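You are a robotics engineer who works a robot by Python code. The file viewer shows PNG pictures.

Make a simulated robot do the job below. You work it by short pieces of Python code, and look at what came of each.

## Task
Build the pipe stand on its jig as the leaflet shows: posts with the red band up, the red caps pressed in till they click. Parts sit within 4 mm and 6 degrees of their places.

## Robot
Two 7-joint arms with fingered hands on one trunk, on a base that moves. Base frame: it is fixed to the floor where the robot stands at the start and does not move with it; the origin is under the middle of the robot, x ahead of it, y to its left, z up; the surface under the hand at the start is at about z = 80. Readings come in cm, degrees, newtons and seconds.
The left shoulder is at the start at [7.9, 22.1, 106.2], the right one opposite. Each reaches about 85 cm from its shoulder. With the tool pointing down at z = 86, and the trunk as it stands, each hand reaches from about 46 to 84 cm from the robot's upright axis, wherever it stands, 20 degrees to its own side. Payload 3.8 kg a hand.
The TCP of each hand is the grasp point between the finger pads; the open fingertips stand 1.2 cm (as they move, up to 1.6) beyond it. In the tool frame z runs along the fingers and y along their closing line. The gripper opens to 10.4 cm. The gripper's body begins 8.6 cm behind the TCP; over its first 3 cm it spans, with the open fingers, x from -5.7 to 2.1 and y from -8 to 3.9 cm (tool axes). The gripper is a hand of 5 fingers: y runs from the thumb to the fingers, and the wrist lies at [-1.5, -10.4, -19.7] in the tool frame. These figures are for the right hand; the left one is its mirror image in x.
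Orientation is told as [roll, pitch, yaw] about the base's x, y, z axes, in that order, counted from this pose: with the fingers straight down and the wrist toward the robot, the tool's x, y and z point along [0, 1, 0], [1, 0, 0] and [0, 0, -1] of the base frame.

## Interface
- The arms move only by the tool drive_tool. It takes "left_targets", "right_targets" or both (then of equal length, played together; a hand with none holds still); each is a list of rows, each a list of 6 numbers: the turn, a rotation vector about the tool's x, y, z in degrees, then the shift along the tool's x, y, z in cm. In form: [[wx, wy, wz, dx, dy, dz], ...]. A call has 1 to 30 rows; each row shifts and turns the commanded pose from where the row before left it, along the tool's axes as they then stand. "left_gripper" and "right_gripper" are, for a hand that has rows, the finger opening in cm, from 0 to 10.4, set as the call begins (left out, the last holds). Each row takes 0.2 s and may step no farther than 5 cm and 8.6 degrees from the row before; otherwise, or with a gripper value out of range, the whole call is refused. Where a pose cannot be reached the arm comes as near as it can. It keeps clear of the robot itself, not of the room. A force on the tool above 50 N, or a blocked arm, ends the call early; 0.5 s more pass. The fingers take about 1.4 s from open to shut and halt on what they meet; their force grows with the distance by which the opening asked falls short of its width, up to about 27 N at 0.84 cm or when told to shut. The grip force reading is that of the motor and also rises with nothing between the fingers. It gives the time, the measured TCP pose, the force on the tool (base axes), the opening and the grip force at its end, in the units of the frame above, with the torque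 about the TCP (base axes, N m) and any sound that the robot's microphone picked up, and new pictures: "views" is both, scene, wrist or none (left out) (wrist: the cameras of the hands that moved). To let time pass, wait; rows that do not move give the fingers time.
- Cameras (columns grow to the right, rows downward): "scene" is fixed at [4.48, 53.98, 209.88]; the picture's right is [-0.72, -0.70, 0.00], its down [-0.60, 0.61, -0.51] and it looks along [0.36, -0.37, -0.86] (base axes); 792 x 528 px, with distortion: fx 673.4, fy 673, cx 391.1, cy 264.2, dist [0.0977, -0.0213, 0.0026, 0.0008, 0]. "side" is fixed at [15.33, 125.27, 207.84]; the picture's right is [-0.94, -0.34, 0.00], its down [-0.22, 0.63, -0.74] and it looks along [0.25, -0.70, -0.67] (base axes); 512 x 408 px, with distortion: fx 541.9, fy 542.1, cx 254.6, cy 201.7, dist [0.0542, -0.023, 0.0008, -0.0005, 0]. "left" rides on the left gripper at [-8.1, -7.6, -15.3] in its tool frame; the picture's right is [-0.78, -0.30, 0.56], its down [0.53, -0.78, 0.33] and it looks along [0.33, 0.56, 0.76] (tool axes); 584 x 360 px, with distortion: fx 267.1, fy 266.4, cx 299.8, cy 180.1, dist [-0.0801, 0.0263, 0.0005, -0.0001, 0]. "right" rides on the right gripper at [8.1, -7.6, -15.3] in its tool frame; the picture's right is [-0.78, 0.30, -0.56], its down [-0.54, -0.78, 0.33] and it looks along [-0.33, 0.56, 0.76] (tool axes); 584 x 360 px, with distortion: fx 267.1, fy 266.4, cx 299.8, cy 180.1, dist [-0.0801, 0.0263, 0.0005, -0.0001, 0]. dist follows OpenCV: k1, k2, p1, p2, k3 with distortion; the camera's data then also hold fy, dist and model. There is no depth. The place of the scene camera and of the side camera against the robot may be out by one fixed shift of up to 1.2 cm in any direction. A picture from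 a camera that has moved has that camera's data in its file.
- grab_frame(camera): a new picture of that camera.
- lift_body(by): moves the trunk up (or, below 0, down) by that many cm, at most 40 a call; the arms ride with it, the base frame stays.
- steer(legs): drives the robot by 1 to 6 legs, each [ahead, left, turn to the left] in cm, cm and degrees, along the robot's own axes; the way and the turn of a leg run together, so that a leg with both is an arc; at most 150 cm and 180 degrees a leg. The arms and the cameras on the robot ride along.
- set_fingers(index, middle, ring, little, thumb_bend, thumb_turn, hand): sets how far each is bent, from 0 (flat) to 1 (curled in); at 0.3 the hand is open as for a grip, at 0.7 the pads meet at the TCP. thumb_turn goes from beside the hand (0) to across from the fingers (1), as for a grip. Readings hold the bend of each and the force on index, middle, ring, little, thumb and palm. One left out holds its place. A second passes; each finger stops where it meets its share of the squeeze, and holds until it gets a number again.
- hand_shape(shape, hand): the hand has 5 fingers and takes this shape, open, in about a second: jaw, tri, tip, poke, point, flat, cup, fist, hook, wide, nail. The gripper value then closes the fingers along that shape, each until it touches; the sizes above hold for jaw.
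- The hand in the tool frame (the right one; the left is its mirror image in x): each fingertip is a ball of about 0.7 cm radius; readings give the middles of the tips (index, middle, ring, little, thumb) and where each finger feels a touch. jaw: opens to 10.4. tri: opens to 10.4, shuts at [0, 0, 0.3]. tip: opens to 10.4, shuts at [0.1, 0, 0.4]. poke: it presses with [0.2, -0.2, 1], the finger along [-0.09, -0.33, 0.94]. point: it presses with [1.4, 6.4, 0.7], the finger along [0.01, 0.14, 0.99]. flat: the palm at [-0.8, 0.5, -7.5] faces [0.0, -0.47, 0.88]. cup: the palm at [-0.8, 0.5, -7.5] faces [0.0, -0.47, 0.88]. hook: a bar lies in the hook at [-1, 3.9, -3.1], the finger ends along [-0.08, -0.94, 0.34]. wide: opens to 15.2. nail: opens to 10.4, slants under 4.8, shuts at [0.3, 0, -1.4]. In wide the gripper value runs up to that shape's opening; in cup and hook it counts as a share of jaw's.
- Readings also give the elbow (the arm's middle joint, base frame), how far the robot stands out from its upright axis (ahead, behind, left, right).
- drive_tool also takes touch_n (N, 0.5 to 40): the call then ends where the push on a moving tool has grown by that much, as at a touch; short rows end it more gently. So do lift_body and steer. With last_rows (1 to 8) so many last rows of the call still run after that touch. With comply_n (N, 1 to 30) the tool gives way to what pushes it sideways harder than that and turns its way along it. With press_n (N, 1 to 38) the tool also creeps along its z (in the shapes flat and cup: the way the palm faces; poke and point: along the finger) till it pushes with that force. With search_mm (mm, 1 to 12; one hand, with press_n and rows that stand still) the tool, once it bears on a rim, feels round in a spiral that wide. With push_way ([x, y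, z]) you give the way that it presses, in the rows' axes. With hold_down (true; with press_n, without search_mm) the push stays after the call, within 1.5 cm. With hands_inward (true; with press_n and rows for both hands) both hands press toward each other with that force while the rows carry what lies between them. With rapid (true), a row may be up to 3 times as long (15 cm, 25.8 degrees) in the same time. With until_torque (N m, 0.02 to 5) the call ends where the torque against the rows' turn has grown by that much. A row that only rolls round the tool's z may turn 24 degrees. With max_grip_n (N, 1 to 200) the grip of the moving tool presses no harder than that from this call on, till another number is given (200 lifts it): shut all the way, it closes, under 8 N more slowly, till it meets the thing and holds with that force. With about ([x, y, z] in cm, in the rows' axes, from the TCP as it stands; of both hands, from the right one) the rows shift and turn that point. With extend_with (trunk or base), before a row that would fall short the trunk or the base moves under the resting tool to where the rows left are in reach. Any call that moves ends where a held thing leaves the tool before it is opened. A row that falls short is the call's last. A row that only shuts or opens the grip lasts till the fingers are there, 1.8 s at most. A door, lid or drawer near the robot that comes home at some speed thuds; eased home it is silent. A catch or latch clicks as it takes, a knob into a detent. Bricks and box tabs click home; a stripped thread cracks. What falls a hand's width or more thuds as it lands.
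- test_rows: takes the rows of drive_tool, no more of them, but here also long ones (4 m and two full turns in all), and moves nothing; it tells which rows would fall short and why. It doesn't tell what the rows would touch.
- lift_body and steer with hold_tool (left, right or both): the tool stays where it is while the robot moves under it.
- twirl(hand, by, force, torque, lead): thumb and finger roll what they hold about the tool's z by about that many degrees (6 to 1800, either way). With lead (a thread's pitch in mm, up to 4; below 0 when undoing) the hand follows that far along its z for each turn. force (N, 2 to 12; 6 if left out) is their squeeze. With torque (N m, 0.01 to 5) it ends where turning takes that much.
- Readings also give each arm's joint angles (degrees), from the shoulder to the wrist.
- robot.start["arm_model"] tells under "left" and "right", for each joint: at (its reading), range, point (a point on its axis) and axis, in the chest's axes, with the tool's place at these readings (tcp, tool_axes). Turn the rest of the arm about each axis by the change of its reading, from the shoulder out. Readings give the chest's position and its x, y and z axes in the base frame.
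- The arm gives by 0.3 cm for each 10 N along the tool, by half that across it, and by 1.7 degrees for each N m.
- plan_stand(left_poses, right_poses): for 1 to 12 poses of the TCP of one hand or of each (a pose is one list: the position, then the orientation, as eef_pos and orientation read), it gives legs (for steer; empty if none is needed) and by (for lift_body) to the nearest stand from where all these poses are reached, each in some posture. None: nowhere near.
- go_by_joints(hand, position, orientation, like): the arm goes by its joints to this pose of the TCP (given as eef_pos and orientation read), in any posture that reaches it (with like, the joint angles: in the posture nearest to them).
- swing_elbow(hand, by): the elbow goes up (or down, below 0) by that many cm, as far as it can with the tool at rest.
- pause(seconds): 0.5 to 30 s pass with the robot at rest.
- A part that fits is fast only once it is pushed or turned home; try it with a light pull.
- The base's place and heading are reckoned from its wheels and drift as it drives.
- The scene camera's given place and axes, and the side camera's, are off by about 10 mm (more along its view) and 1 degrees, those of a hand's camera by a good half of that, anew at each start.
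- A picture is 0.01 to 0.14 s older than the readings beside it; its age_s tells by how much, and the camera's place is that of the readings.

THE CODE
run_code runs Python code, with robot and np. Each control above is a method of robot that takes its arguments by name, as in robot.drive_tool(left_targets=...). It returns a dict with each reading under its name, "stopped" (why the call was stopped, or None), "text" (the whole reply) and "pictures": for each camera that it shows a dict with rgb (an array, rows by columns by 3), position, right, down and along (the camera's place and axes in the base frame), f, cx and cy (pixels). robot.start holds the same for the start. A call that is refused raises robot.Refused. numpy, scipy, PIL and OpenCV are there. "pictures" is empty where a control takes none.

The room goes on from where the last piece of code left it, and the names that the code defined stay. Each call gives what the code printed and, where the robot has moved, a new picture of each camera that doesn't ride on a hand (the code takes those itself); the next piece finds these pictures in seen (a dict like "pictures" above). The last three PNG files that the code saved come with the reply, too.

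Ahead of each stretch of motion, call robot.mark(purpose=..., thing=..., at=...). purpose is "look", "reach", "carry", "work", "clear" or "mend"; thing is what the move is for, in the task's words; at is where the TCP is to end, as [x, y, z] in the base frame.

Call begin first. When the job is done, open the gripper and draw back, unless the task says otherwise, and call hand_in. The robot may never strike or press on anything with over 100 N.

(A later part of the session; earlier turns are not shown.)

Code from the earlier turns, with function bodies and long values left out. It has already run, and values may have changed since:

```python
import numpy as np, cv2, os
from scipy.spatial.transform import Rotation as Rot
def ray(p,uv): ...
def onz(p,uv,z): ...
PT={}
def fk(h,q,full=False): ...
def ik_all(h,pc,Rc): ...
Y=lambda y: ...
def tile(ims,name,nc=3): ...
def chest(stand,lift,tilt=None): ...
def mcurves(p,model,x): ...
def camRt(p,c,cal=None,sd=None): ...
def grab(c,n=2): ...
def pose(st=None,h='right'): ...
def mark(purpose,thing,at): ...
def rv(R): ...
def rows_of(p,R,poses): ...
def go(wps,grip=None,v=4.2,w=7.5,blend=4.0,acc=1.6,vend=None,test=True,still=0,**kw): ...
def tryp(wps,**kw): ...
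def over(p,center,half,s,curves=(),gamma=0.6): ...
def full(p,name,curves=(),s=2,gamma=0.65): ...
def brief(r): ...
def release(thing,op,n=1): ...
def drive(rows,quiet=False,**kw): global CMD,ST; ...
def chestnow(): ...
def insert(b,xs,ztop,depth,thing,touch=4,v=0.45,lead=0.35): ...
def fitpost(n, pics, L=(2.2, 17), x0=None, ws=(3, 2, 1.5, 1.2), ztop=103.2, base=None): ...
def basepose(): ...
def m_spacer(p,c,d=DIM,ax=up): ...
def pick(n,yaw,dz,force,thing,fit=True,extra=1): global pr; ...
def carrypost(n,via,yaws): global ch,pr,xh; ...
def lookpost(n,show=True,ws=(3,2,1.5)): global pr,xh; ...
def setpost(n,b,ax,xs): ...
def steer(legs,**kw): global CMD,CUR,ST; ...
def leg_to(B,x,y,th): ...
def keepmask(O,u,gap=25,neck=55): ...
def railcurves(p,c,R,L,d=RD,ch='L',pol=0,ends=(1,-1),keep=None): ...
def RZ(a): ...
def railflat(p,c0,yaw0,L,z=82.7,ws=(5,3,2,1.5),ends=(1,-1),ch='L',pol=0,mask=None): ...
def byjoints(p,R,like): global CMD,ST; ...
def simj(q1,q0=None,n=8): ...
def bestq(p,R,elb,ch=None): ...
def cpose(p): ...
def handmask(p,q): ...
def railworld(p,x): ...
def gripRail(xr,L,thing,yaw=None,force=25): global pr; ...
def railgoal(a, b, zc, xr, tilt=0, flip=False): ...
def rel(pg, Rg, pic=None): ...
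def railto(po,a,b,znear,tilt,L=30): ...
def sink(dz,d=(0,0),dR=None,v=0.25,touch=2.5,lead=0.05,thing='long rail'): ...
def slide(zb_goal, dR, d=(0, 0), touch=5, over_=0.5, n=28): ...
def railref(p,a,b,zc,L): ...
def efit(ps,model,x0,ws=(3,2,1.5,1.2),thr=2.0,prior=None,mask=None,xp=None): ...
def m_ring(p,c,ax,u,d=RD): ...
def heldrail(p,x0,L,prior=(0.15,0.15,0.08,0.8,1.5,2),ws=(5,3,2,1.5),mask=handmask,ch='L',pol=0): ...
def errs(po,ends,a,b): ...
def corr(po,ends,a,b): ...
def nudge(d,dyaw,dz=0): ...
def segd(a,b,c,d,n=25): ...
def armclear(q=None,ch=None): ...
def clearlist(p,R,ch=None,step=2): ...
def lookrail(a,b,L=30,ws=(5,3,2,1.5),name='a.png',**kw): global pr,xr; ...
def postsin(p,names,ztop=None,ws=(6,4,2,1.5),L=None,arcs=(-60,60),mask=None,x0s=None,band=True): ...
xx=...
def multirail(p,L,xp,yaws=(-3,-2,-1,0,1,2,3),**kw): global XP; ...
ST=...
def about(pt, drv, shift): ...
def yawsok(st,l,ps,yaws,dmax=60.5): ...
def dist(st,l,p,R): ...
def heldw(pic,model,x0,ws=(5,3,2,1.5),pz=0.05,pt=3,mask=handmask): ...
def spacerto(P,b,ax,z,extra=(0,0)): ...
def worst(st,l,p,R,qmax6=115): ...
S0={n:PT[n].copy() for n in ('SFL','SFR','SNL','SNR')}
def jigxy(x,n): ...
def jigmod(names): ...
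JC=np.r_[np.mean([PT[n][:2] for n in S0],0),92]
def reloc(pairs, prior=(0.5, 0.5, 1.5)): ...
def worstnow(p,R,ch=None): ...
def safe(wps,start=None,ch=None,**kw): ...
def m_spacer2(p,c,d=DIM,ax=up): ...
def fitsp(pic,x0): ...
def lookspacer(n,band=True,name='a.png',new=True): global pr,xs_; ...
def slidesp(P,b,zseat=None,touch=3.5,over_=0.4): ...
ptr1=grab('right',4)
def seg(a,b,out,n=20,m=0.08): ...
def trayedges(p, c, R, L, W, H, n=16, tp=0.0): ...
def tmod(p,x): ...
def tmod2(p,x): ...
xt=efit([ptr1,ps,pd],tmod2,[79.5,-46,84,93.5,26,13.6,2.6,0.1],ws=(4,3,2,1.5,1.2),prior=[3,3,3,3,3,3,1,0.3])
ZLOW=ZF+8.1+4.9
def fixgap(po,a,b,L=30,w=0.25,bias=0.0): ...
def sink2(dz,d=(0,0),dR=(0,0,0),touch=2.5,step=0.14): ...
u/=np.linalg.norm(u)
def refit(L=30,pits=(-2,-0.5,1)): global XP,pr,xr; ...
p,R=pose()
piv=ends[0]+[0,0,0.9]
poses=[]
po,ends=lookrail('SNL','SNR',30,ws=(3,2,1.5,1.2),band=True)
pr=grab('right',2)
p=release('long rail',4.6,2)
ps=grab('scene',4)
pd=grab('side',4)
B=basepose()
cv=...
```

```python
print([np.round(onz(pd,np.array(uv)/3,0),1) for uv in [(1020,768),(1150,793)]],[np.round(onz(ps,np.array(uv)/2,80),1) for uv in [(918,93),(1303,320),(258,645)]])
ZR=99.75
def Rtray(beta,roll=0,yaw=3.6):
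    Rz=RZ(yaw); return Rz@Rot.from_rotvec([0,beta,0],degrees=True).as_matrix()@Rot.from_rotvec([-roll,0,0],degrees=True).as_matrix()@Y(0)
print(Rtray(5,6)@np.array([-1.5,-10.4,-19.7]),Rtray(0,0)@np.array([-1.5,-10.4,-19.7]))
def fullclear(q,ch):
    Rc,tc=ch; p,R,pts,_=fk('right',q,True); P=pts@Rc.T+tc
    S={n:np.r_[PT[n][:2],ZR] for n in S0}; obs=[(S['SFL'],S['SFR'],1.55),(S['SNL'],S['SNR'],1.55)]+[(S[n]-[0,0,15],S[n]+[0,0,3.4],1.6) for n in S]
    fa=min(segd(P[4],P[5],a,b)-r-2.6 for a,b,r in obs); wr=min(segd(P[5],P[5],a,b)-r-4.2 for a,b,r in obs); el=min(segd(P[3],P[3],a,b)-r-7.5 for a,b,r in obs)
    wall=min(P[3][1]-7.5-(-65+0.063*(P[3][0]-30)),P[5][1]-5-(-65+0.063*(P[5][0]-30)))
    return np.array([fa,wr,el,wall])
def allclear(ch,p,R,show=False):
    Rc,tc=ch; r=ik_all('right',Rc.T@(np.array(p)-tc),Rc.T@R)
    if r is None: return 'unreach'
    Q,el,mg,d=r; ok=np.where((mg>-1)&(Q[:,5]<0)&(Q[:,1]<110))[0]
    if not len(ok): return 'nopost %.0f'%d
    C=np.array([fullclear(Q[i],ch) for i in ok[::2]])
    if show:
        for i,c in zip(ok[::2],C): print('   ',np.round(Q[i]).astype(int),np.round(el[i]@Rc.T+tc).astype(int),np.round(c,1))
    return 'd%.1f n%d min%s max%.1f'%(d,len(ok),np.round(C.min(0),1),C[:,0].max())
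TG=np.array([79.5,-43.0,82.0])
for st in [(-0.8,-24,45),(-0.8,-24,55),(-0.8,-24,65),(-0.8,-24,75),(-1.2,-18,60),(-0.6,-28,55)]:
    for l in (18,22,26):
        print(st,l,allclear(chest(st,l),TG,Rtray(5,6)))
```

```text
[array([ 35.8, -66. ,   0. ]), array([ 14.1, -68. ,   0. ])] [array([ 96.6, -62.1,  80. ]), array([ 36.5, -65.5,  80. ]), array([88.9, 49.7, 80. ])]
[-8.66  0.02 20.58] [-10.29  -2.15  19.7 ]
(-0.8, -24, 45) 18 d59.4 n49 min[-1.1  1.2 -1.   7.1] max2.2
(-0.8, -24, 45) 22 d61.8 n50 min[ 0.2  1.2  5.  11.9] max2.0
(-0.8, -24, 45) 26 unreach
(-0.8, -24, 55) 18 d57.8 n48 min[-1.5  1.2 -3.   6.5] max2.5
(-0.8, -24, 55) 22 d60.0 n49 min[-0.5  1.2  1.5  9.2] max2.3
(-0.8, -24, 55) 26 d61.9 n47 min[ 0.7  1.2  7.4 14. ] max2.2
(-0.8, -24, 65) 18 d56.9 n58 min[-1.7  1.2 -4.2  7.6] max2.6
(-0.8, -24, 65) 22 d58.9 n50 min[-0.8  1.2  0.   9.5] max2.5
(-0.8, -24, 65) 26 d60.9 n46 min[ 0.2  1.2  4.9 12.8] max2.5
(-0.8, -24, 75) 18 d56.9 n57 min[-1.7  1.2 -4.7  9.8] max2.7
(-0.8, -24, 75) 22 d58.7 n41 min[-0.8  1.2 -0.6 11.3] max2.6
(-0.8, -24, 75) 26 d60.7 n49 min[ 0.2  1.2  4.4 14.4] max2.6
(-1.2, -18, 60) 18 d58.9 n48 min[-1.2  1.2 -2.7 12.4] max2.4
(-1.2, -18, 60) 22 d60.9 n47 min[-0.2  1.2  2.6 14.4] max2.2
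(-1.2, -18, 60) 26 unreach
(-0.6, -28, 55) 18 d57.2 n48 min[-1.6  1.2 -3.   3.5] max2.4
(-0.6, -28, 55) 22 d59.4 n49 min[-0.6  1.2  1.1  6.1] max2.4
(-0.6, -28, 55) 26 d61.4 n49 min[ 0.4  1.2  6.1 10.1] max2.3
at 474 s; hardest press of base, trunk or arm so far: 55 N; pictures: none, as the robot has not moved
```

```python
for st,l in [((-0.8,-24,55),24),((-0.8,-24,62),25),((-1.0,-20,62),23)]:
    ch=chest(st,l); print(st,l)
    Rg=Rtray(7,6)
    for z in (82,90,100,110): print('  lift',z,allclear(ch,[79.5,-43,z],Rg))
    for rot in (93,-87):
        off=RZ(rot)@np.array([-0.2,2.9,0])
        for z in (110,103.5): print('  place',rot,z,allclear(ch,np.r_[JC[:2],z]+off,RZ(rot)@Rg))
ch=chest((-0.8,-24,62),25)
allclear(ch,[79.5,-43,82],Rg,True)
for rot in (93,-87):
    print(rot); allclear(ch,np.r_[JC[:2],104]+RZ(rot)@np.array([-0.2,2.9,0]),RZ(rot)@Rg,True)
```

```text
(-0.8, -24, 55) 24
  lift 82 d61.4 n49 min[ 0.6  1.9  5.  12.3] max2.9
  lift 90 d58.0 n48 min[6.2 6.8 3.4 6.4] max8.4
  lift 100 d55.2 n61 min[10.8 14.5  4.3  3.5] max16.1
  lift 110 d54.1 n58 min[16.  23.6  7.3  2.5] max25.3
  place 93 110 d34.1 n21 min[12.6 23.7 11.7 -4.3] max25.3
  place 93 103.5 d34.9 n15 min[ 9.8 17.7 12.8 -3.8] max19.3
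  place -87 110 d38.6 n27 min[ 9.7 23.7  5.   0.4] max25.3
  place -87 103.5 d39.3 n36 min[ 4.7 17.7  4.6  0.6] max19.3
(-0.8, -24, 62) 25
  lift 82 d61.1 n47 min[ 0.6  1.9  4.8 12.7] max3.0
  lift 90 d57.5 n54 min[6.4 6.8 3.3 7.2] max8.4
  lift 100 d54.5 n56 min[11.2 14.5  4.2  4.2] max16.1
  lift 110 d53.2 n42 min[16.1 23.7  7.1  3.7] max25.3
  place 93 110 d33.7 n11 min[12.  23.7 11.3 -0.7] max25.3
  place 93 103.5 d34.7 n9 min[10.7 17.7 14.  -1.6] max19.3
  place -87 110 d36.9 n23 min[10.8 23.7  6.3 21.9] max25.3
  place -87 103.5 d37.8 n28 min[ 5.  17.7  4.9 19.4] max19.3
(-1.0, -20, 62) 23
  lift 82 d61.0 n46 min[ 0.4  1.9  3.5 14.4] max3.0
  lift 90 d57.8 n65 min[6.2 6.7 1.8 9.8] max8.4
  lift 100 d55.1 n52 min[11.4 14.5  2.9  7.6] max16.1
  lift 110 d54.2 n42 min[16.6 23.7  6.7  7.6] max25.3
  place 93 110 d35.4 n10 min[14.7 23.7 14.2  2.4] max25.3
  place 93 103.5 d36.0 n9 min[10.8 17.7 13.4  1.7] max19.3
  place -87 110 d36.8 n22 min[ 9.  23.7  3.3 29.5] max25.3
  place -87 103.5 d37.3 n27 min[ 2.9 17.7  2.4 26.6] max19.3
    [  46   72 -124   34  158  -15   -7] [ 46 -40 124] [ 3.   2.  15.4 14.4]
    [  35   74 -101   34  136  -17    3] [ 46 -41 124] [ 3.   2.  14.5 14.4]
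    [ 21  74 -77  34 119 -19   9] [ 45 -42 123] [ 2.9  2.  13.5 14.3]
    [ 10  72 -55  34 104 -22  13] [ 45 -43 122] [ 2.7  2.  12.4 13.6]
    [  2  70 -36  34  92 -26  14] [ 44 -44 121] [ 2.5  2.  11.3 13. ]
    [ -3  66 -20  34  80 -29  13] [ 43 -44 120] [ 2.3  2.  10.2 12.7]
    [ -5  63  -7  34  70 -32  12] [ 43 -44 119] [ 2.   1.9  9.3 12.7]
    [ -5  59   5  34  61 -35   9] [ 42 -44 118] [ 1.8  1.9  8.5 12.9]
    [ -4  55  15  34  52 -38   6] [ 42 -43 117] [ 1.5  1.9  7.9 13.4]
    [ -2  52  25  34  43 -40   2] [ 41 -43 116] [ 1.2  1.9  7.2 14.1]
    [  1  49  34  34  34 -42  -1] [ 41 -42 115] [ 1.   1.9  6.3 14.4]
    [  5  46  43  34  26 -44  -6] [ 41 -41 114] [ 0.8  1.9  5.7 14.4]
    [  9  43  52  34  17 -45 -10] [ 41 -40 114] [ 0.7  1.9  5.2 14.5]
    [ 13  41  60  34   9 -46 -14] [ 41 -38 113] [ 0.6  2.   4.9 14.5]
    [ 17  40  69  34   1 -46 -19] [ 41 -37 113] [ 0.6  2.   4.8 14.5]
    [ 22  39  77  34  -8 -46 -24] [ 41 -36 114] [ 0.7  2.   4.9 14.5]
    [ 26  38  86  34 -16 -45 -28] [ 42 -35 114] [ 0.9  2.   5.3 14.5]
    [ 31  38  95  34 -25 -44 -32] [ 42 -34 115] [ 1.1  2.   5.9 14.5]
    [ 36  39 103  34 -33 -43 -37] [ 43 -33 115] [ 1.4  2.   6.6 14.5]
    [ 40  40 112  34 -42 -41 -41] [ 43 -32 116] [ 1.7  2.   7.1 14.5]
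    [ 44  41 120  34 -50 -38 -44] [ 44 -32 117] [ 2.   2.   7.9 14.5]
    [ 49  44 129  34 -59 -35 -47] [ 45 -32 119] [ 2.3  2.   8.9 14.5]
    [ 52  46 138  34 -69 -33 -50] [ 45 -32 120] [ 2.6  2.  10.1 14.5]
    [ 56  49 147  34 -79 -29 -52] [ 46 -32 121] [ 2.7  2.  11.4 14.4]
93
    [ 161   34  102  124 -119  -49 -171] [ 39 -35 154] [19.7 18.1 43.2 13.4]
    [-67  25  73 124  94 -79 -67] [ 22 -61 122] [16.5 18.1 21.5 -2.7]
    [-55  22  73 124  87 -89 -67] [ 21 -58 117] [14.6 18.1 18.5 -0.2]
    [-44  19  74 124  81 -99 -68] [ 22 -55 113] [12.7 18.1 16.   3. ]
    [ -33   16   75  124   73 -109  -70] [ 22 -51 110] [11.3 18.1 14.2  7. ]
-87
    [140  19 130 117 161 -32 109] [ 38 -23 152] [19.7 18.1 40.  29.7]
    [149  26 132 117 141 -37 124] [ 39 -27 153] [19.7 18.1 41.4 29.4]
    [158  34 133 117 126 -44 134] [ 40 -33 154] [19.7 18.1 42.2 24.3]
    [168  41 132 117 115 -52 141] [ 40 -38 153] [19.7 18.1 42.5 19.2]
    [  30   -1   64  117  -66 -112   46] [ 29 -20 108] [ 5.3 18.1  4.8 29.7]
    [  40   -5   70  117  -74 -102   42] [ 29 -16 111] [ 7.9 18.1  7.3 29.7]
    [ 51  -8  77 117 -81 -93  40] [ 29 -13 115] [11.3 18.1 10.9 29.7]
    [ 61 -10  84 117 -88 -83  39] [ 29 -10 119] [14.7 18.1 14.8 29.7]
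    [ 72 -10  92 117 -95 -74  40] [ 30  -8 124] [17.6 18.1 18.8 29.7]
    [  83   -9   99  117 -103  -64   41] [ 31  -7 129] [19.7 18.1 22.8 29.7]
    [  93   -7  106  117 -112  -55   45] [ 32  -7 134] [19.7 18.1 26.6 29.7]
    [ 104   -3  112  117 -123  -46   50] [ 34  -9 139] [19.7 18.1 30.  29.7]
    [ 113    1  118  117 -137  -39   60] [ 35 -11 143] [19.7 18.1 33.2 29.7]
    [ 122    7  123  117 -155  -33   73] [ 36 -14 147] [19.7 18.1 35.9 29.7]
at 474 s; hardest press of base, trunk or arm so far: 55 N; pictures: none, as the robot has not moved
```

```python
p,R=pose(); mark('clear','long rail',np.r_[p[:2],105])
go([(np.r_[p[:2],105],None)],v=3,acc=1.2,vend=2.5)
wps=[([45,-37,110],Y(3)),([61,-28,113],Y(-13))]
assert safe(wps,blend=4)>2
mark('reach','green tray',[79.5,-43,82])
go(wps,acc=2.2,blend=4)
ST=robot.hand_shape(shape='wide',hand='right'); CMD=None; brief(ST); print(ST['right_fingertips'],ST['right_bend'],ST['right_width'])
B=basepose(); print(B)
tgt=np.array([-1.5,-23,66.]); dth=tgt[2]-B[2]; d=RZ(-(B[2]+dth/2))[:2,:2]@(tgt[:2]-B[:2])/np.sinc(dth/360); print(d,dth)
```

```text
t 474.6 p [ 42.98 -38.25 105.11] ori [-0.3  -0.3   5.88] F [0.1, -0.3, -0.6] T [0.01, -0.05, 0.02] w 4.51 g 0.0 ff [0.0, 0.1, 0.0, 0.1, 0.0, 0.2] el [9.62, -22.01, 109.21] q [-35.9, 11.3, 106.7, 106.6, 62.9, -92.5, -35.1] |  ['hardest press of base, trunk or arm so far: 55 N', 'stops so far: 2']
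   meas-cmd [ 0.03  0.09  0.16 -0.09 -0.11 -0.1 ]
worst elbow clearance [10, 9, 9, 7, 6, 6, 6, 5]
t 476.5 p [ 61.05 -28.07 112.91] ori [ -0.1   -0.2  -13.02] F [0.4, -0.1, -1.1] T [-0.04, 0.03, 0.02] w 4.51 g 0.1 ff [0.0, 0.0, 0.2, 0.2, 0.1, 0.1] el [22.42, -25.68, 113.49] q [-32.2, 38.8, 85.4, 105.0, 41.3, -92.8, 10.2] |  ['hardest press of base, trunk or arm so far: 55 N', 'stops so far: 2']
   meas-cmd [ 0.08 -0.    0.09 -0.24 -0.27 -0.12]
t 477.4 p [ 60.84 -28.02 112.96] ori [  0.    -0.3  -13.02] F [0.2, 1.2, 0.6] T [-0.02, -0.02, -0.02] w 14.82 g 0.0 ff [0.0, 0.0, 0.0, 0.0, 0.1, 0.1] el [22.62, -25.38, 113.6] q [-32.2, 38.6, 85.4, 105.2, 41.4, -92.7, 10.2] |  ['hardest press of base, trunk or arm so far: 55 N', 'stops so far: 2']
[[0.58, 8.21, -1.26], [-1.1, 8.18, -1.22], [-2.91, 7.83, -1.29], [-4.62, 6.82, -2.7], [-0.05, -8.19, -1.35]] [0.15, 0.17, 0.17, 0.15, 0.01, 1.0] 14.82
[-2.31 10.25 49.28]
[-27.75 -18.54] 16.716026125231096
at 477 s; hardest press of base, trunk or arm so far: 55 N; pictures: scene, side
```

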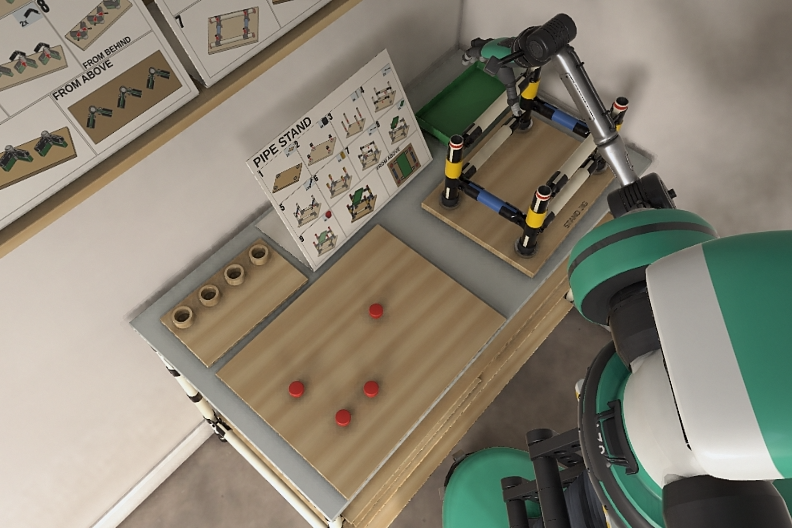

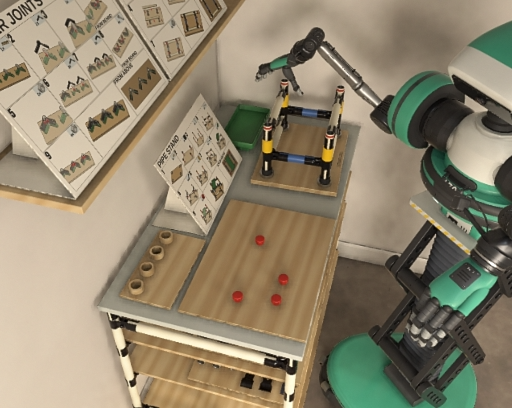

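```python
steer([[float(d[0]),float(d[1]),float(dth)]]); print(ST['stopped'],ST['stands out'])
pr=grab('right',3); ps=grab('scene',3); pd=grab('side',3)
cv=[np.array([np.r_[PT[n][:2],z] for z in np.arange(83,103.5,1.0)]) for n in ('SFL','SFR','SNL','SNR')]+mcurves(pr,tmod2,xt)
full(pr,'a.png',cv); print(armclear())
```

```text
t 480.6 p [ 69.89 -42.4  112.92] ori [ 0.1  -0.3   3.18] F [0.0, 0.3, 0.0] T [0.03, -0.01, -0.02] w 15.17 g 0.1 ff [0.1, 0.1, 0.0, 0.0, 0.1, 0.1] el [31.17, -50.64, 113.47] q [-32.2, 38.6, 85.4, 105.3, 41.3, -92.7, 10.2] |  ['hardest press of base, trunk or arm so far: 55 N', 'stops so far: 2']
base [ -1.29 -23.28  65.48]
None [47.8, 37.7, 55.4, 83.0]
[30.42 21.25 20.35  6.22]
at 481 s; hardest press of base, trunk or arm so far: 55 N; pictures: scene, side, a.png
```

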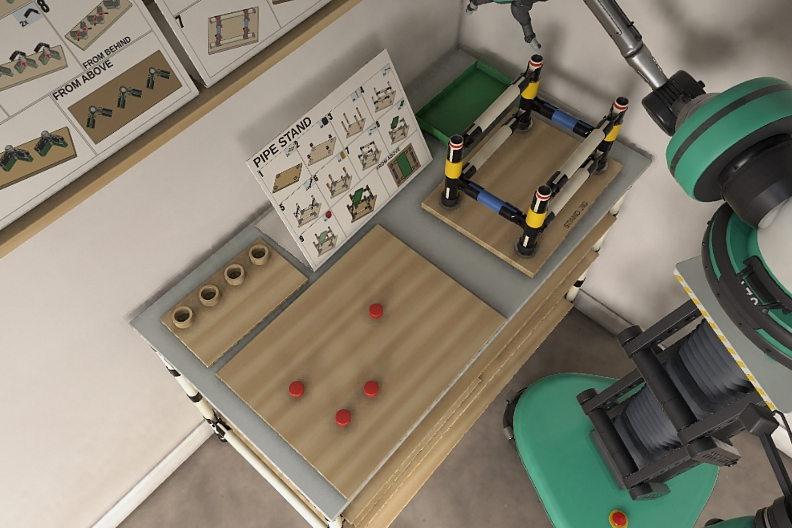

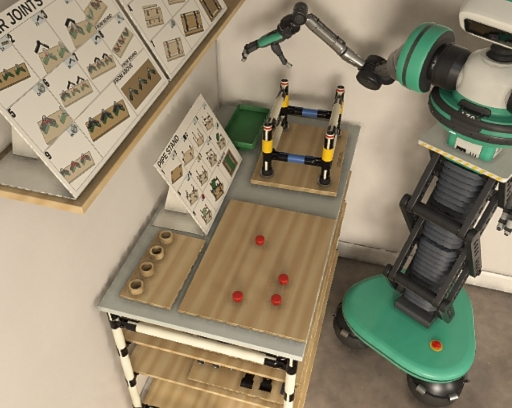

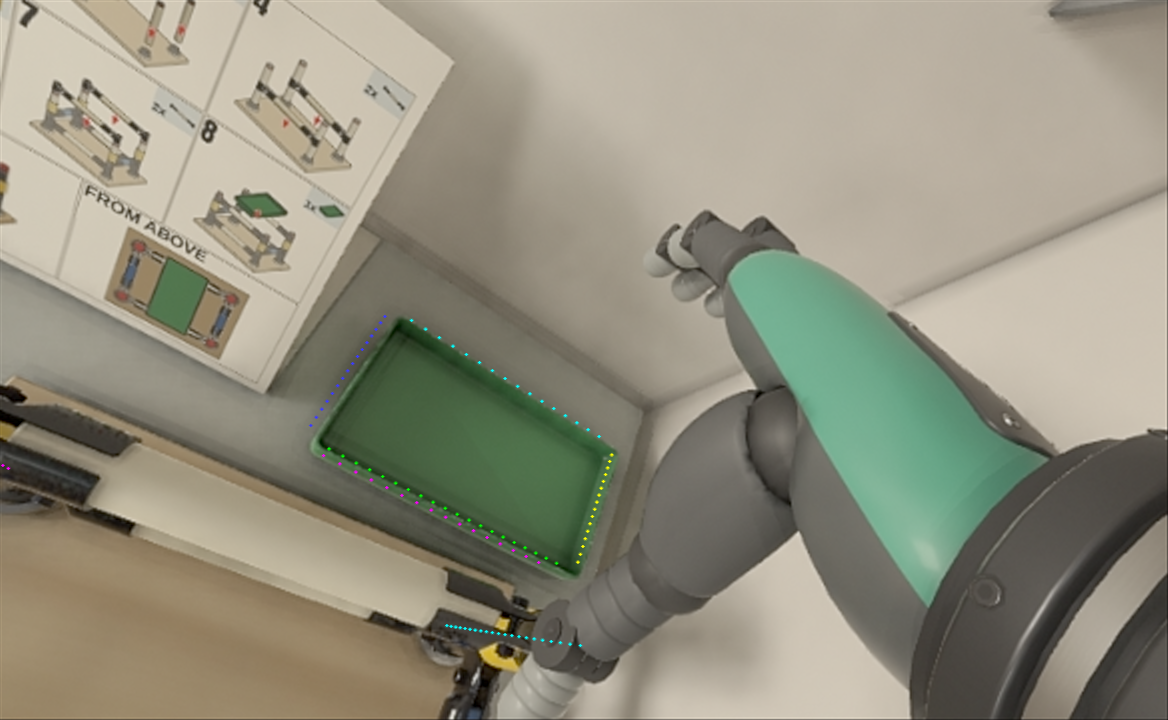

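```python
ptr2=pr
def trayrim(p,c,R,L,W,H,tp=0.25,n=24,t_=0.2):
    t=camRt(p,p['cam'])[1]; m=[]; u,v,w=R.T
    for o,hl,a,ha in ((u,L/2,v,W/2),(-u,L/2,v,W/2),(v,W/2,u,L/2),(-v,W/2,u,L/2)):
        top=c+o*hl; bot=c+o*(hl-tp)-w*H; nrm=o*H-w*tp; vis=(t-top)@nrm
        if vis<=0: m.append((seg(top-a*ha,top+a*ha,o,n),'green',-1))
        else:
            m.append((seg(bot-a*ha,bot+a*ha,o-w*0.5,n),'green',-1))
            if p['cam']=='right': e=top-o*t_; m.append((seg(e-a*ha,e+a*ha,o,n),'L',1))
    return m
# joint fit: tray in the world (fixed cameras), with a free shift of each hand picture
def jm(p,x):
    c=x[:3].copy(); yaw=x[3]
    if p is ptr1: c[:2]+=x[8:10]; yaw+=x[10]
    if p is ptr2: c[:2]+=x[11:13]; yaw+=x[13]
    m=trayrim(p,c,RZ(yaw),x[4],x[5],x[6],x[7],n=24)
    return m
keepv={}
def jm2(p,x):
    if id(p) not in keepv: keepv[id(p)]=x.copy()
    return jm(p,x)
x0=np.array([79.6,-45.9,84.1,93.6,25.7,13.5,2.9,0.25,0.1,0,0,-0.2,-0.9,0])
xx=efit([ptr1,ptr2,ps,pd],jm,x0,ws=(3,2,1.5,1.2),prior=[3,3,1,3,1,1,0.5,0.2,0.2,0.2,0.3,2,2,2]); print(xx,efit.q)
tile([over(ptr1,(145,140),(150,100),3,mcurves(ptr1,jm,xx),gamma=0.55),over(ptr2,(232,225),(100,75),4,mcurves(ptr2,jm,xx),gamma=0.55)],'a.png')
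tile([over(ps,[79,-45,83],(65,55),6.5,mcurves(ps,jm,xx),gamma=0.6),over(pd,[79,-45,83],(45,39.7),9,mcurves(pd,jm,xx),gamma=0.6)],'b.png')
```

```text
Traceback (most recent call last):
  File "code184", line 23, in <module>
    xx=efit([ptr1,ptr2,ps,pd],jm,x0,ws=(3,2,1.5,1.2),prior=[3,3,1,3,1,1,0.5,0.2,0.2,0.2,0.3,2,2,2]); print(xx,efit.q)
  File "code87", line 24, in efit
    s=least_squares(res,x,loss='cauchy',f_scale=0.35 if w<4 else 1.0); x=s.x
  File "code87", line 21, in res
    r=[((proj(p,np.vstack([m[0][0] for m in model(p,x)]))-E)*N).sum(1)*W for p,E,N,W in dat]
         ~~~~~~~~~~~~~~~~~~~~~~~~~~~~~~~~~~~~~~~~~~~~~~~~^~
ValueError: operands could not be broadcast together with shapes (192,2) (120,2)
at 481 s; hardest press of base, trunk or arm so far: 55 N; pictures: none, as the robot has not moved
```

```python
def trayvis(p,c,R,L,W,H,tp):
    t=camRt(p,p['cam'])[1]; u,v,w=R.T
    return [float((t-(c+o*hl))@(o*H-w*tp)/np.hypot(H,tp)/np.linalg.norm(t-c-o*hl)) for o,hl in ((u,L/2),(-u,L/2),(v,W/2),(-v,W/2))]
def trayrim(p,c,R,L,W,H,tp,vis,n=24,t_=0.2,skip=()):
    m=[]; u,v,w=R.T
    for k,(o,hl,a,ha) in enumerate(((u,L/2,v,W/2),(-u,L/2,v,W/2),(v,W/2,u,L/2),(-v,W/2,u,L/2))):
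        if k in skip: continue
        top=c+o*hl; bot=c+o*(hl-tp)-w*H
        if vis[k]<=0.03: m.append((seg(top-a*ha,top+a*ha,o,n),'green',-1))
        else:
            if k>1 or p['cam']=='right': m.append((seg(bot-a*ha,bot+a*ha,o-w*0.5,n),'green',-1))
            if p['cam']=='right': e=top-o*t_; m.append((seg(e-a*ha,e+a*ha,o,n),'L',1))
    return m
def jpose(p,x):
    c=x[:3].copy(); yaw=x[3]
    if p is ptr1: c[:2]+=x[8:10]; yaw+=x[10]
    if p is ptr2: c[:2]+=x[11:13]; yaw+=x[13]
    return c,RZ(yaw)
VIS={id(p):trayvis(p,*jpose(p,x0),*x0[4:8]) for p in (ptr1,ptr2,ps,pd)}; print(np.round(list(VIS.values()),2))
jm=lambda p,x:trayrim(p,*jpose(p,x),x[4],x[5],x[6],x[7],VIS[id(p)])
xx=efit([ptr1,ptr2,ps,pd],jm,x0,ws=(3,2,1.5,1.2),prior=[3,3,1,3,1,1,0.5,0.2,0.2,0.2,0.3,2,2,2]); print(xx,efit.q)
tile([over(ptr1,(145,140),(150,100),3,mcurves(ptr1,jm,xx),gamma=0.55),over(ptr2,(232,225),(100,75),4,mcurves(ptr2,jm,xx),gamma=0.55)],'a.png')
tile([over(ps,[79,-45,83],(65,55),6.5,mcurves(ps,jm,xx),gamma=0.6),over(pd,[79,-45,83],(45,39.7),9,mcurves(pd,jm,xx),gamma=0.6)],'b.png')
```

```text
[[-0.22 -0.61  0.2  -0.66]
 [-0.08 -0.54  0.15 -0.54]
 [ 0.48 -0.69  0.29 -0.47]
 [ 0.72 -0.86  0.17 -0.32]]
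[ 79.51 -45.89  83.91  93.47  26.04  13.7    2.84   0.2    0.25  -0.02   0.11   0.07  -0.74  -0.36] (347, 384, 0.1)
at 481 s; hardest press of base, trunk or arm so far: 55 N; pictures: a.png, b.png
```

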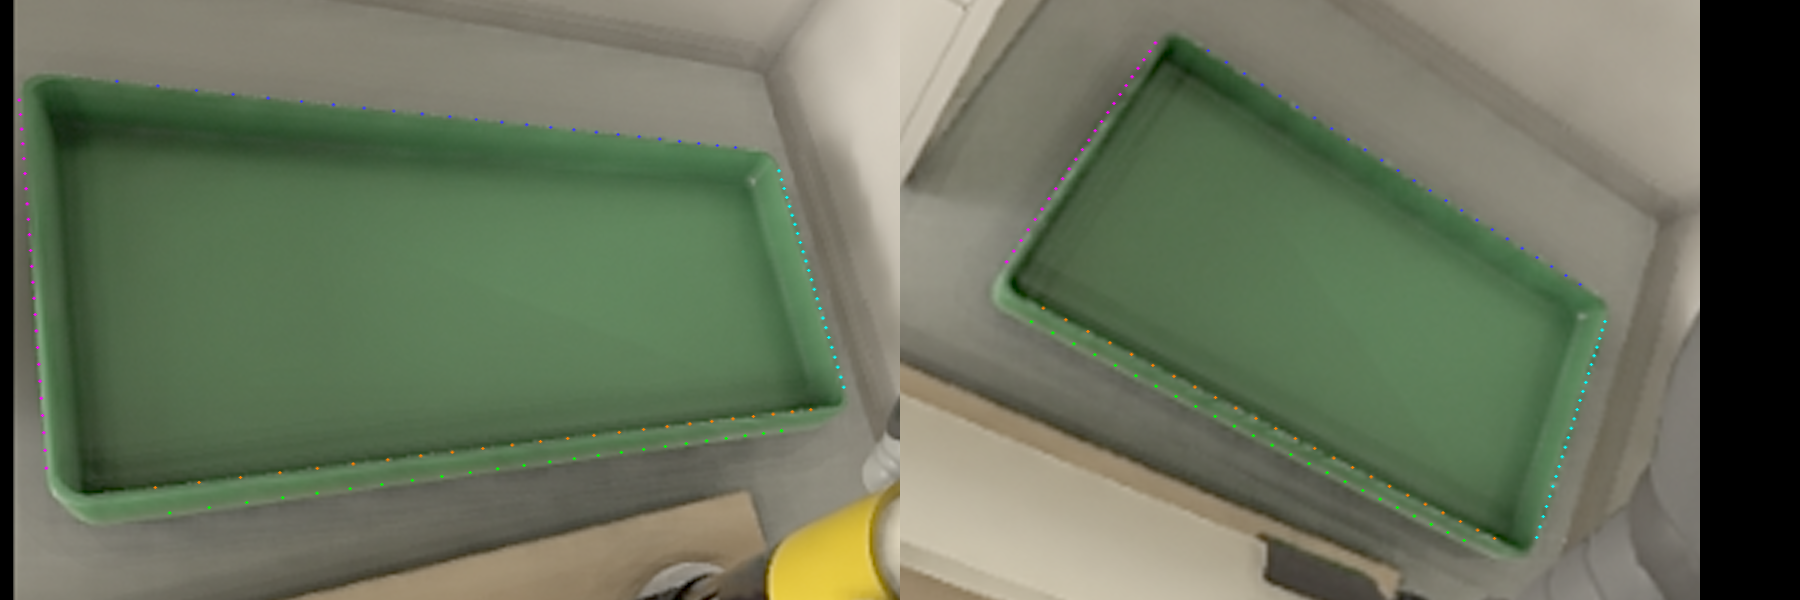

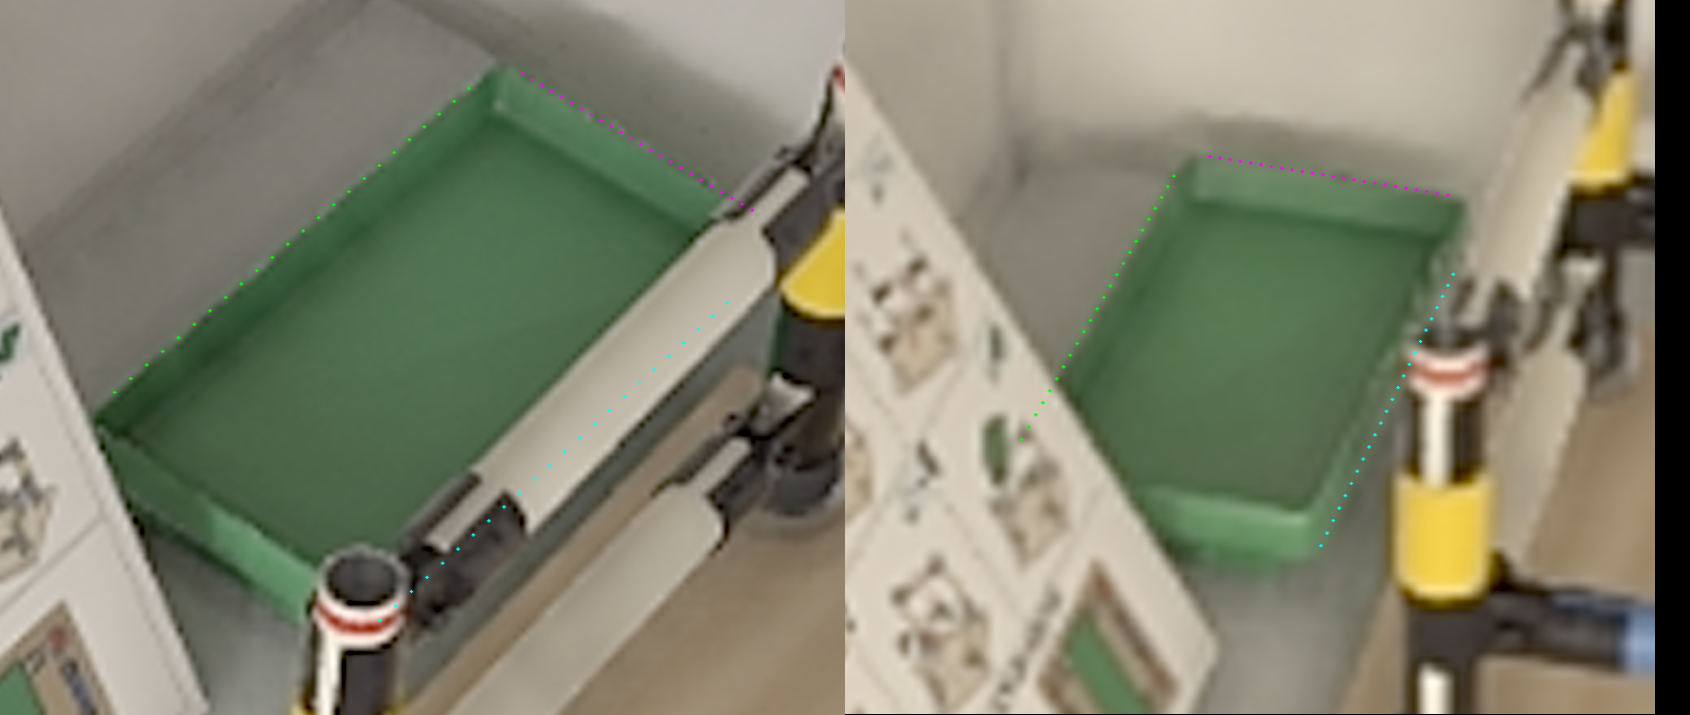

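```python
TR=dict(c=xx[:3].copy(),yaw=xx[3],L=xx[4],W=xx[5],H=xx[6],tp=xx[7])
c2,R2_=jpose(ptr2,xx); R1_=RZ(xx[3])
reloc([(c2+s*13*R2_[:,0],TR['c']+s*13*R1_[:,0]) for s in (1,-1)],prior=(0.7,0.7,1.0))
t_,d_=ray(pr,np.array([1052,12])/2)
print('bracket tip candidates',[np.round(t_+d_*(X-t_[0])/d_[0],1) for X in (80,88,95)])
print(ST['right_fingertips'])
Rg=Rtray(6,9,TR['yaw']-90); u=RZ(TR['yaw'])[:,0]; TG=np.r_[(TR['c']+1.9*u)[:2],82.1]
F=np.array(ST['right_fingertips'])@Rg.T+TG; Rt=RZ(TR['yaw']-90)
print('tips in tray frame (across, along, z)\n',np.c_[((F-TR['c'])@Rt)[:,:2],F[:,2]])
print('wrist',TG+Rg@np.array([-1.5,-10.4,-19.7]),'cam',TG+Rg@np.array([8.1,-7.6,-15.3]))
ch=chestnow(); print(ch[1],basepose())
for z in (82.1,86,95,110): print(z,allclear(ch,np.r_[TG[:2],z],Rg))
wps=[(np.r_[TG[:2],110],Rg),(np.r_[TG[:2],88],None)]
print(tryp(wps+[(TG,None)]))
```

```text
reloc [ -1.29 -23.28  65.48] -> [ -1.5  -23.06  65.85] res [ 0. -0.  0. -0.]
bracket tip candidates [array([ 80. , -42.2, 128.2]), array([ 88. , -45.5, 128.1]), array([ 95. , -48.4, 128.1])]
[[0.62, 8.33, -1.47], [-1.09, 8.31, -1.3], [-2.69, 8.39, -1.75], [-4.59, 7.82, -3.78], [-0.06, -8.39, -1.49]]
tips in tray frame (across, along, z)
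 [[ 8.43  2.74 82.58]
 [ 8.42  1.03 82.68]
 [ 8.57 -0.48 83.36]
 [ 8.24 -2.04 85.71]
 [-8.19  2.07 84.45]]
wrist [ 71.03 -42.9  102.77] cam [ 72.66 -33.99  96.66]
[ -2.87 -25.4  131.19] [ -1.5  -23.06  65.85]
82.1 d60.5 n48 min[ 0.   1.4  2.8 13. ] max2.7
86 d58.8 n48 min[ 2.9  3.8  2.  10.3] max5.4
95 d55.6 n57 min[ 8.3 10.   1.8  6.8] max11.6
110 d53.4 n41 min[15.9 23.4  6.1  6.8] max25.0
11 every row is in reach
every row is in reach
right fingertips at the last pose, as now bent (base frame): [[85.9, -46.4, 82.6], [85.9, -48.1, 82.7], [86.1, -49.6, 83.3], [85.8, -51.2, 85.8], [69.3, -47.3, 84.5]]
at 481 s; hardest press of base, trunk or arm so far: 55 N; pictures: scene, side
```

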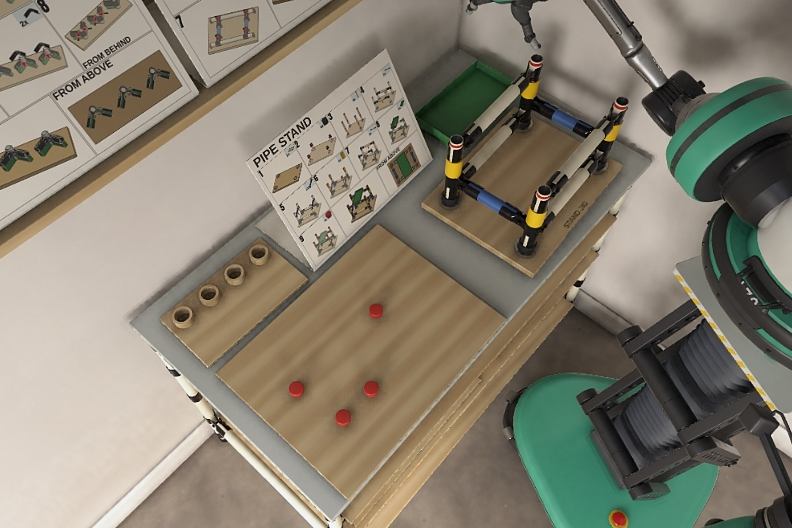

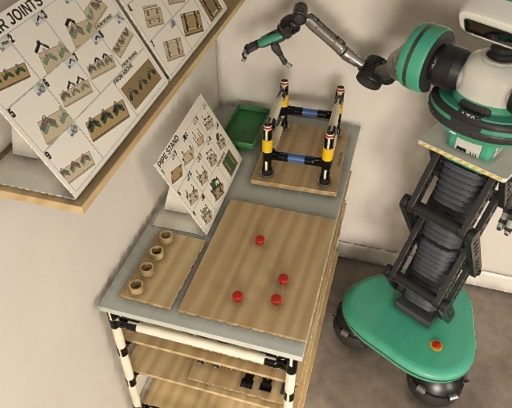

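```python
mark('reach','green tray',TG)
wps=[(np.r_[TG[:2],111],Rg),(np.r_[TG[:2],89],None)]
go(wps,v=3.2,acc=1.2,vend=0.8,blend=4)
ch=chestnow(); print(fullclear(ST['right_joint angles'],ch))
pr=grab('right',3); ps=grab('scene',3); pd=grab('side',3)
def fittray(pic,x0,ws=(4,3,2,1.5,1.2),mask=None,skip=()):
    vis=trayvis(pic,x0[:3],RZ(x0[3]),TR['L'],TR['W'],TR['H'],TR['tp'])
    mod=lambda p,x:trayrim(p,x[:3],RZ(x[3]),TR['L'],TR['W'],TR['H'],TR['tp'],vis,n=30,skip=skip)
    x=efit(pic,mod,x0,ws=ws,prior=[2,2,0.15,2],mask=mask); return x,mcurves(pic,mod,x)
xT,cv=fittray(pr,np.r_[TR['c'],TR['yaw']]); print(xT,efit.q)
full(pr,'a.png',cv)
tile([over(ps,[70,-43,102],(110,90),4,gamma=0.6),over(pd,[70,-43,102],(73,60),6,gamma=0.6)],'b.png')
```

```text
t 483.6 p [ 79.43 -43.89  89.04] ori [-9.    5.9   3.65] F [0.0, -0.2, -0.6] T [-0.02, 0.04, -0.03] w 15.17 g 0.0 ff [0.0, 0.0, 0.0, 0.0, 0.1, 0.0] el [36.9, -46.53, 114.47] q [-22.1, 48.9, 52.0, 56.4, 36.2, -54.9, 4.6] |  ['hardest press of base, trunk or arm so far: 55 N', 'stops so far: 2']
   meas-cmd [ 0.04  0.11  0.04  0.   -0.1   0.18]
[ 5.92  5.99  6.11 12.01]
[ 79.44 -45.99  83.99  93.47] (89, 120, 0.15)
at 484 s; hardest press of base, trunk or arm so far: 55 N; pictures: scene, side, a.png, b.png
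```

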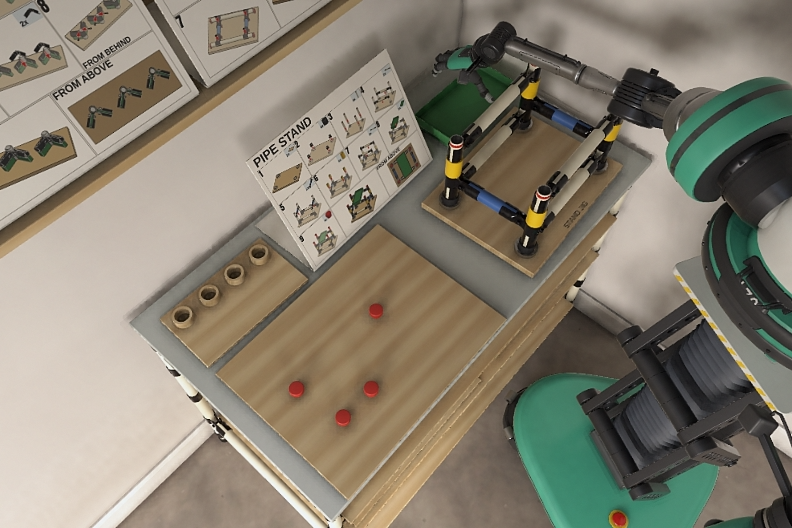

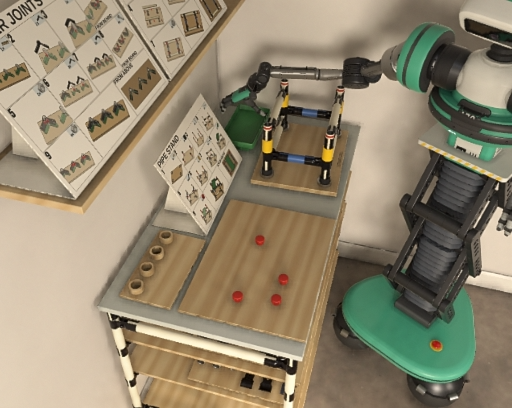

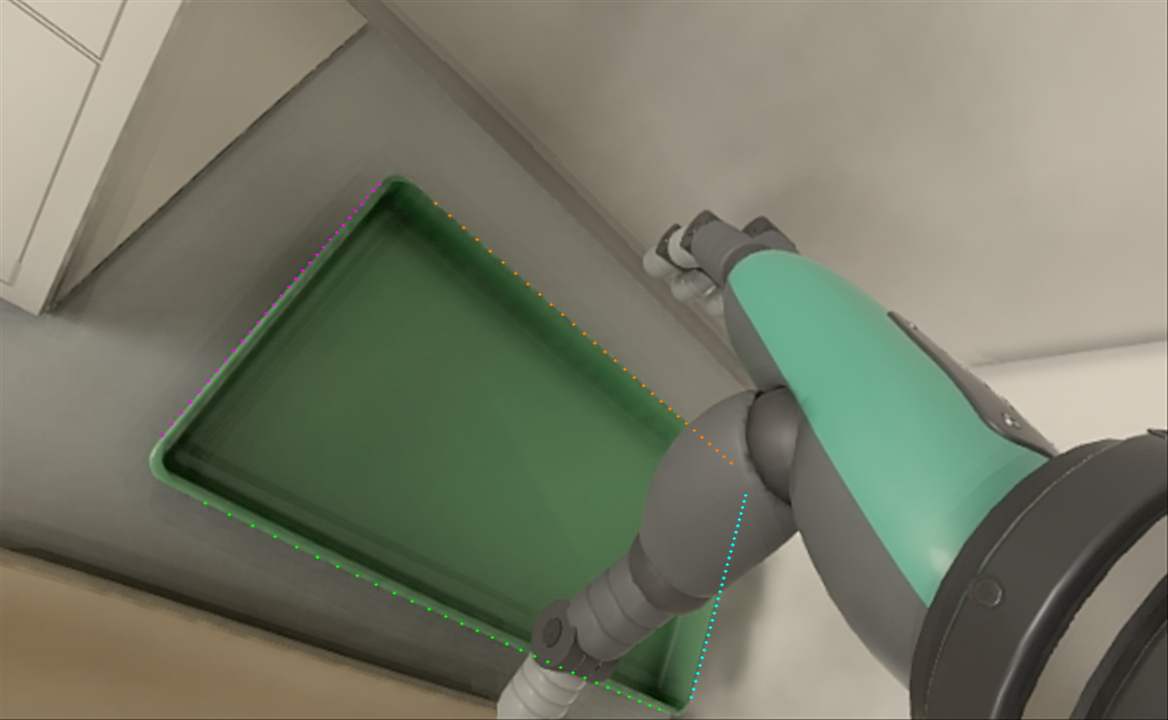

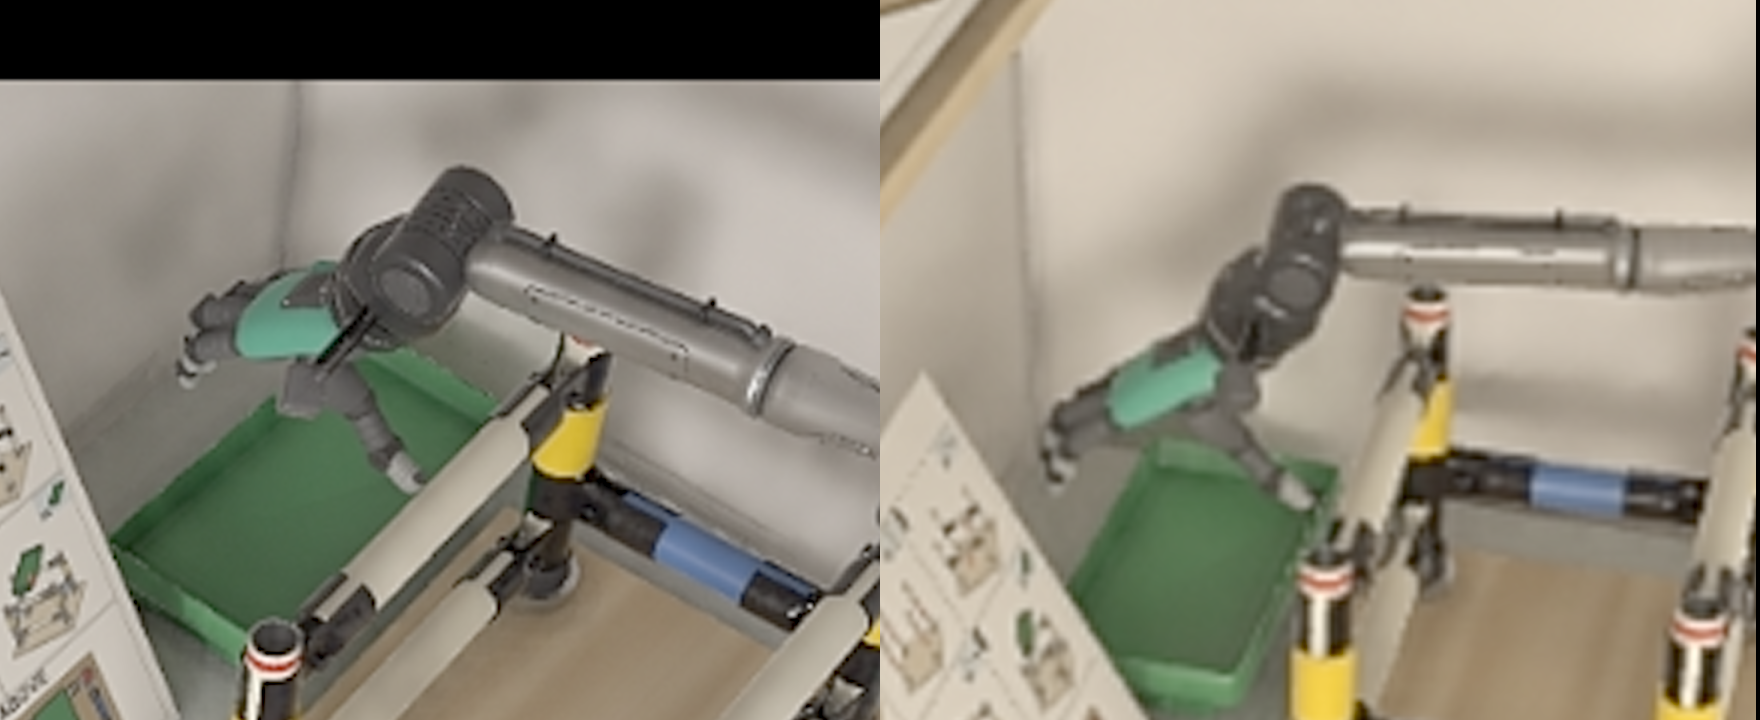

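```python
ST=robot.swing_elbow(hand='right',by=7); CMD=None; brief(ST); ch=chestnow(); print(fullclear(ST['right_joint angles'],ch))
u=RZ(xT[3])[:,0]; v=np.array([u[1],-u[0],0]); TG=np.r_[(xT[:3]+1.9*u-0.1*v)[:2],82.1]
go([(TG+[0,0,2.6],Rg)],v=1.3,acc=0.7,vend=0.5)
print(fullclear(ST['right_joint angles'],chestnow()))
pr=grab('right',3); xT,cv=fittray(pr,xT); print(xT,efit.q); t,Rc=cpose(pr)
F=np.array(ST['right_fingertips'])@Rc.T+t; Rt=RZ(xT[3]-90)
print('tips in tray frame (across, along, z)\n',np.c_[((F-xT[:3])@Rt)[:,:2],F[:,2]-xT[2]])
full(pr,'a.png',cv)
```

```text
t 484.9 p [ 79.42 -43.86  89.04] ori [-8.9   5.9   3.55] F [-0.5, 0.0, 0.2] T [-0.01, 0.03, 0.02] w 15.17 g 0.1 ff [0.0, 0.1, 0.0, 0.0, 0.0, 0.0] el [38.81, -49.69, 121.74] q [-46.8, 63.0, 37.7, 56.4, 61.9, -41.5, 20.0] |  ['hardest press of base, trunk or arm so far: 55 N', 'stops so far: 2']
[ 6.57  5.94 10.51  8.8 ]
t 486.5 p [ 79.27 -44.2   84.65] ori [-9.1   6.2   3.35] F [0.2, 0.2, 1.4] T [0.0, 0.01, 0.03] w 15.17 g 0.2 ff [0.0, 0.0, 0.0, 0.1, 0.0, 0.0] el [39.15, -47.64, 119.71] q [-33.5, 62.3, 24.8, 47.0, 62.5, -37.0, 16.3] |  ['hardest press of base, trunk or arm so far: 55 N', 'stops so far: 2']
   meas-cmd [ 0.05 -0.1  -0.05 -0.1   0.2  -0.11]
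[ 3.78  2.89  9.06 10.93]
[ 79.45 -45.98  83.99  93.34] (92, 120, 0.11)
tips in tray frame (across, along, z)
 [[ 8.33  2.61  1.07]
 [ 8.32  0.9   1.17]
 [ 8.47 -0.61  1.86]
 [ 8.16 -2.17  4.21]
 [-8.28  1.95  3.02]]
at 486 s; hardest press of base, trunk or arm so far: 55 N; pictures: scene, side, a.png
```

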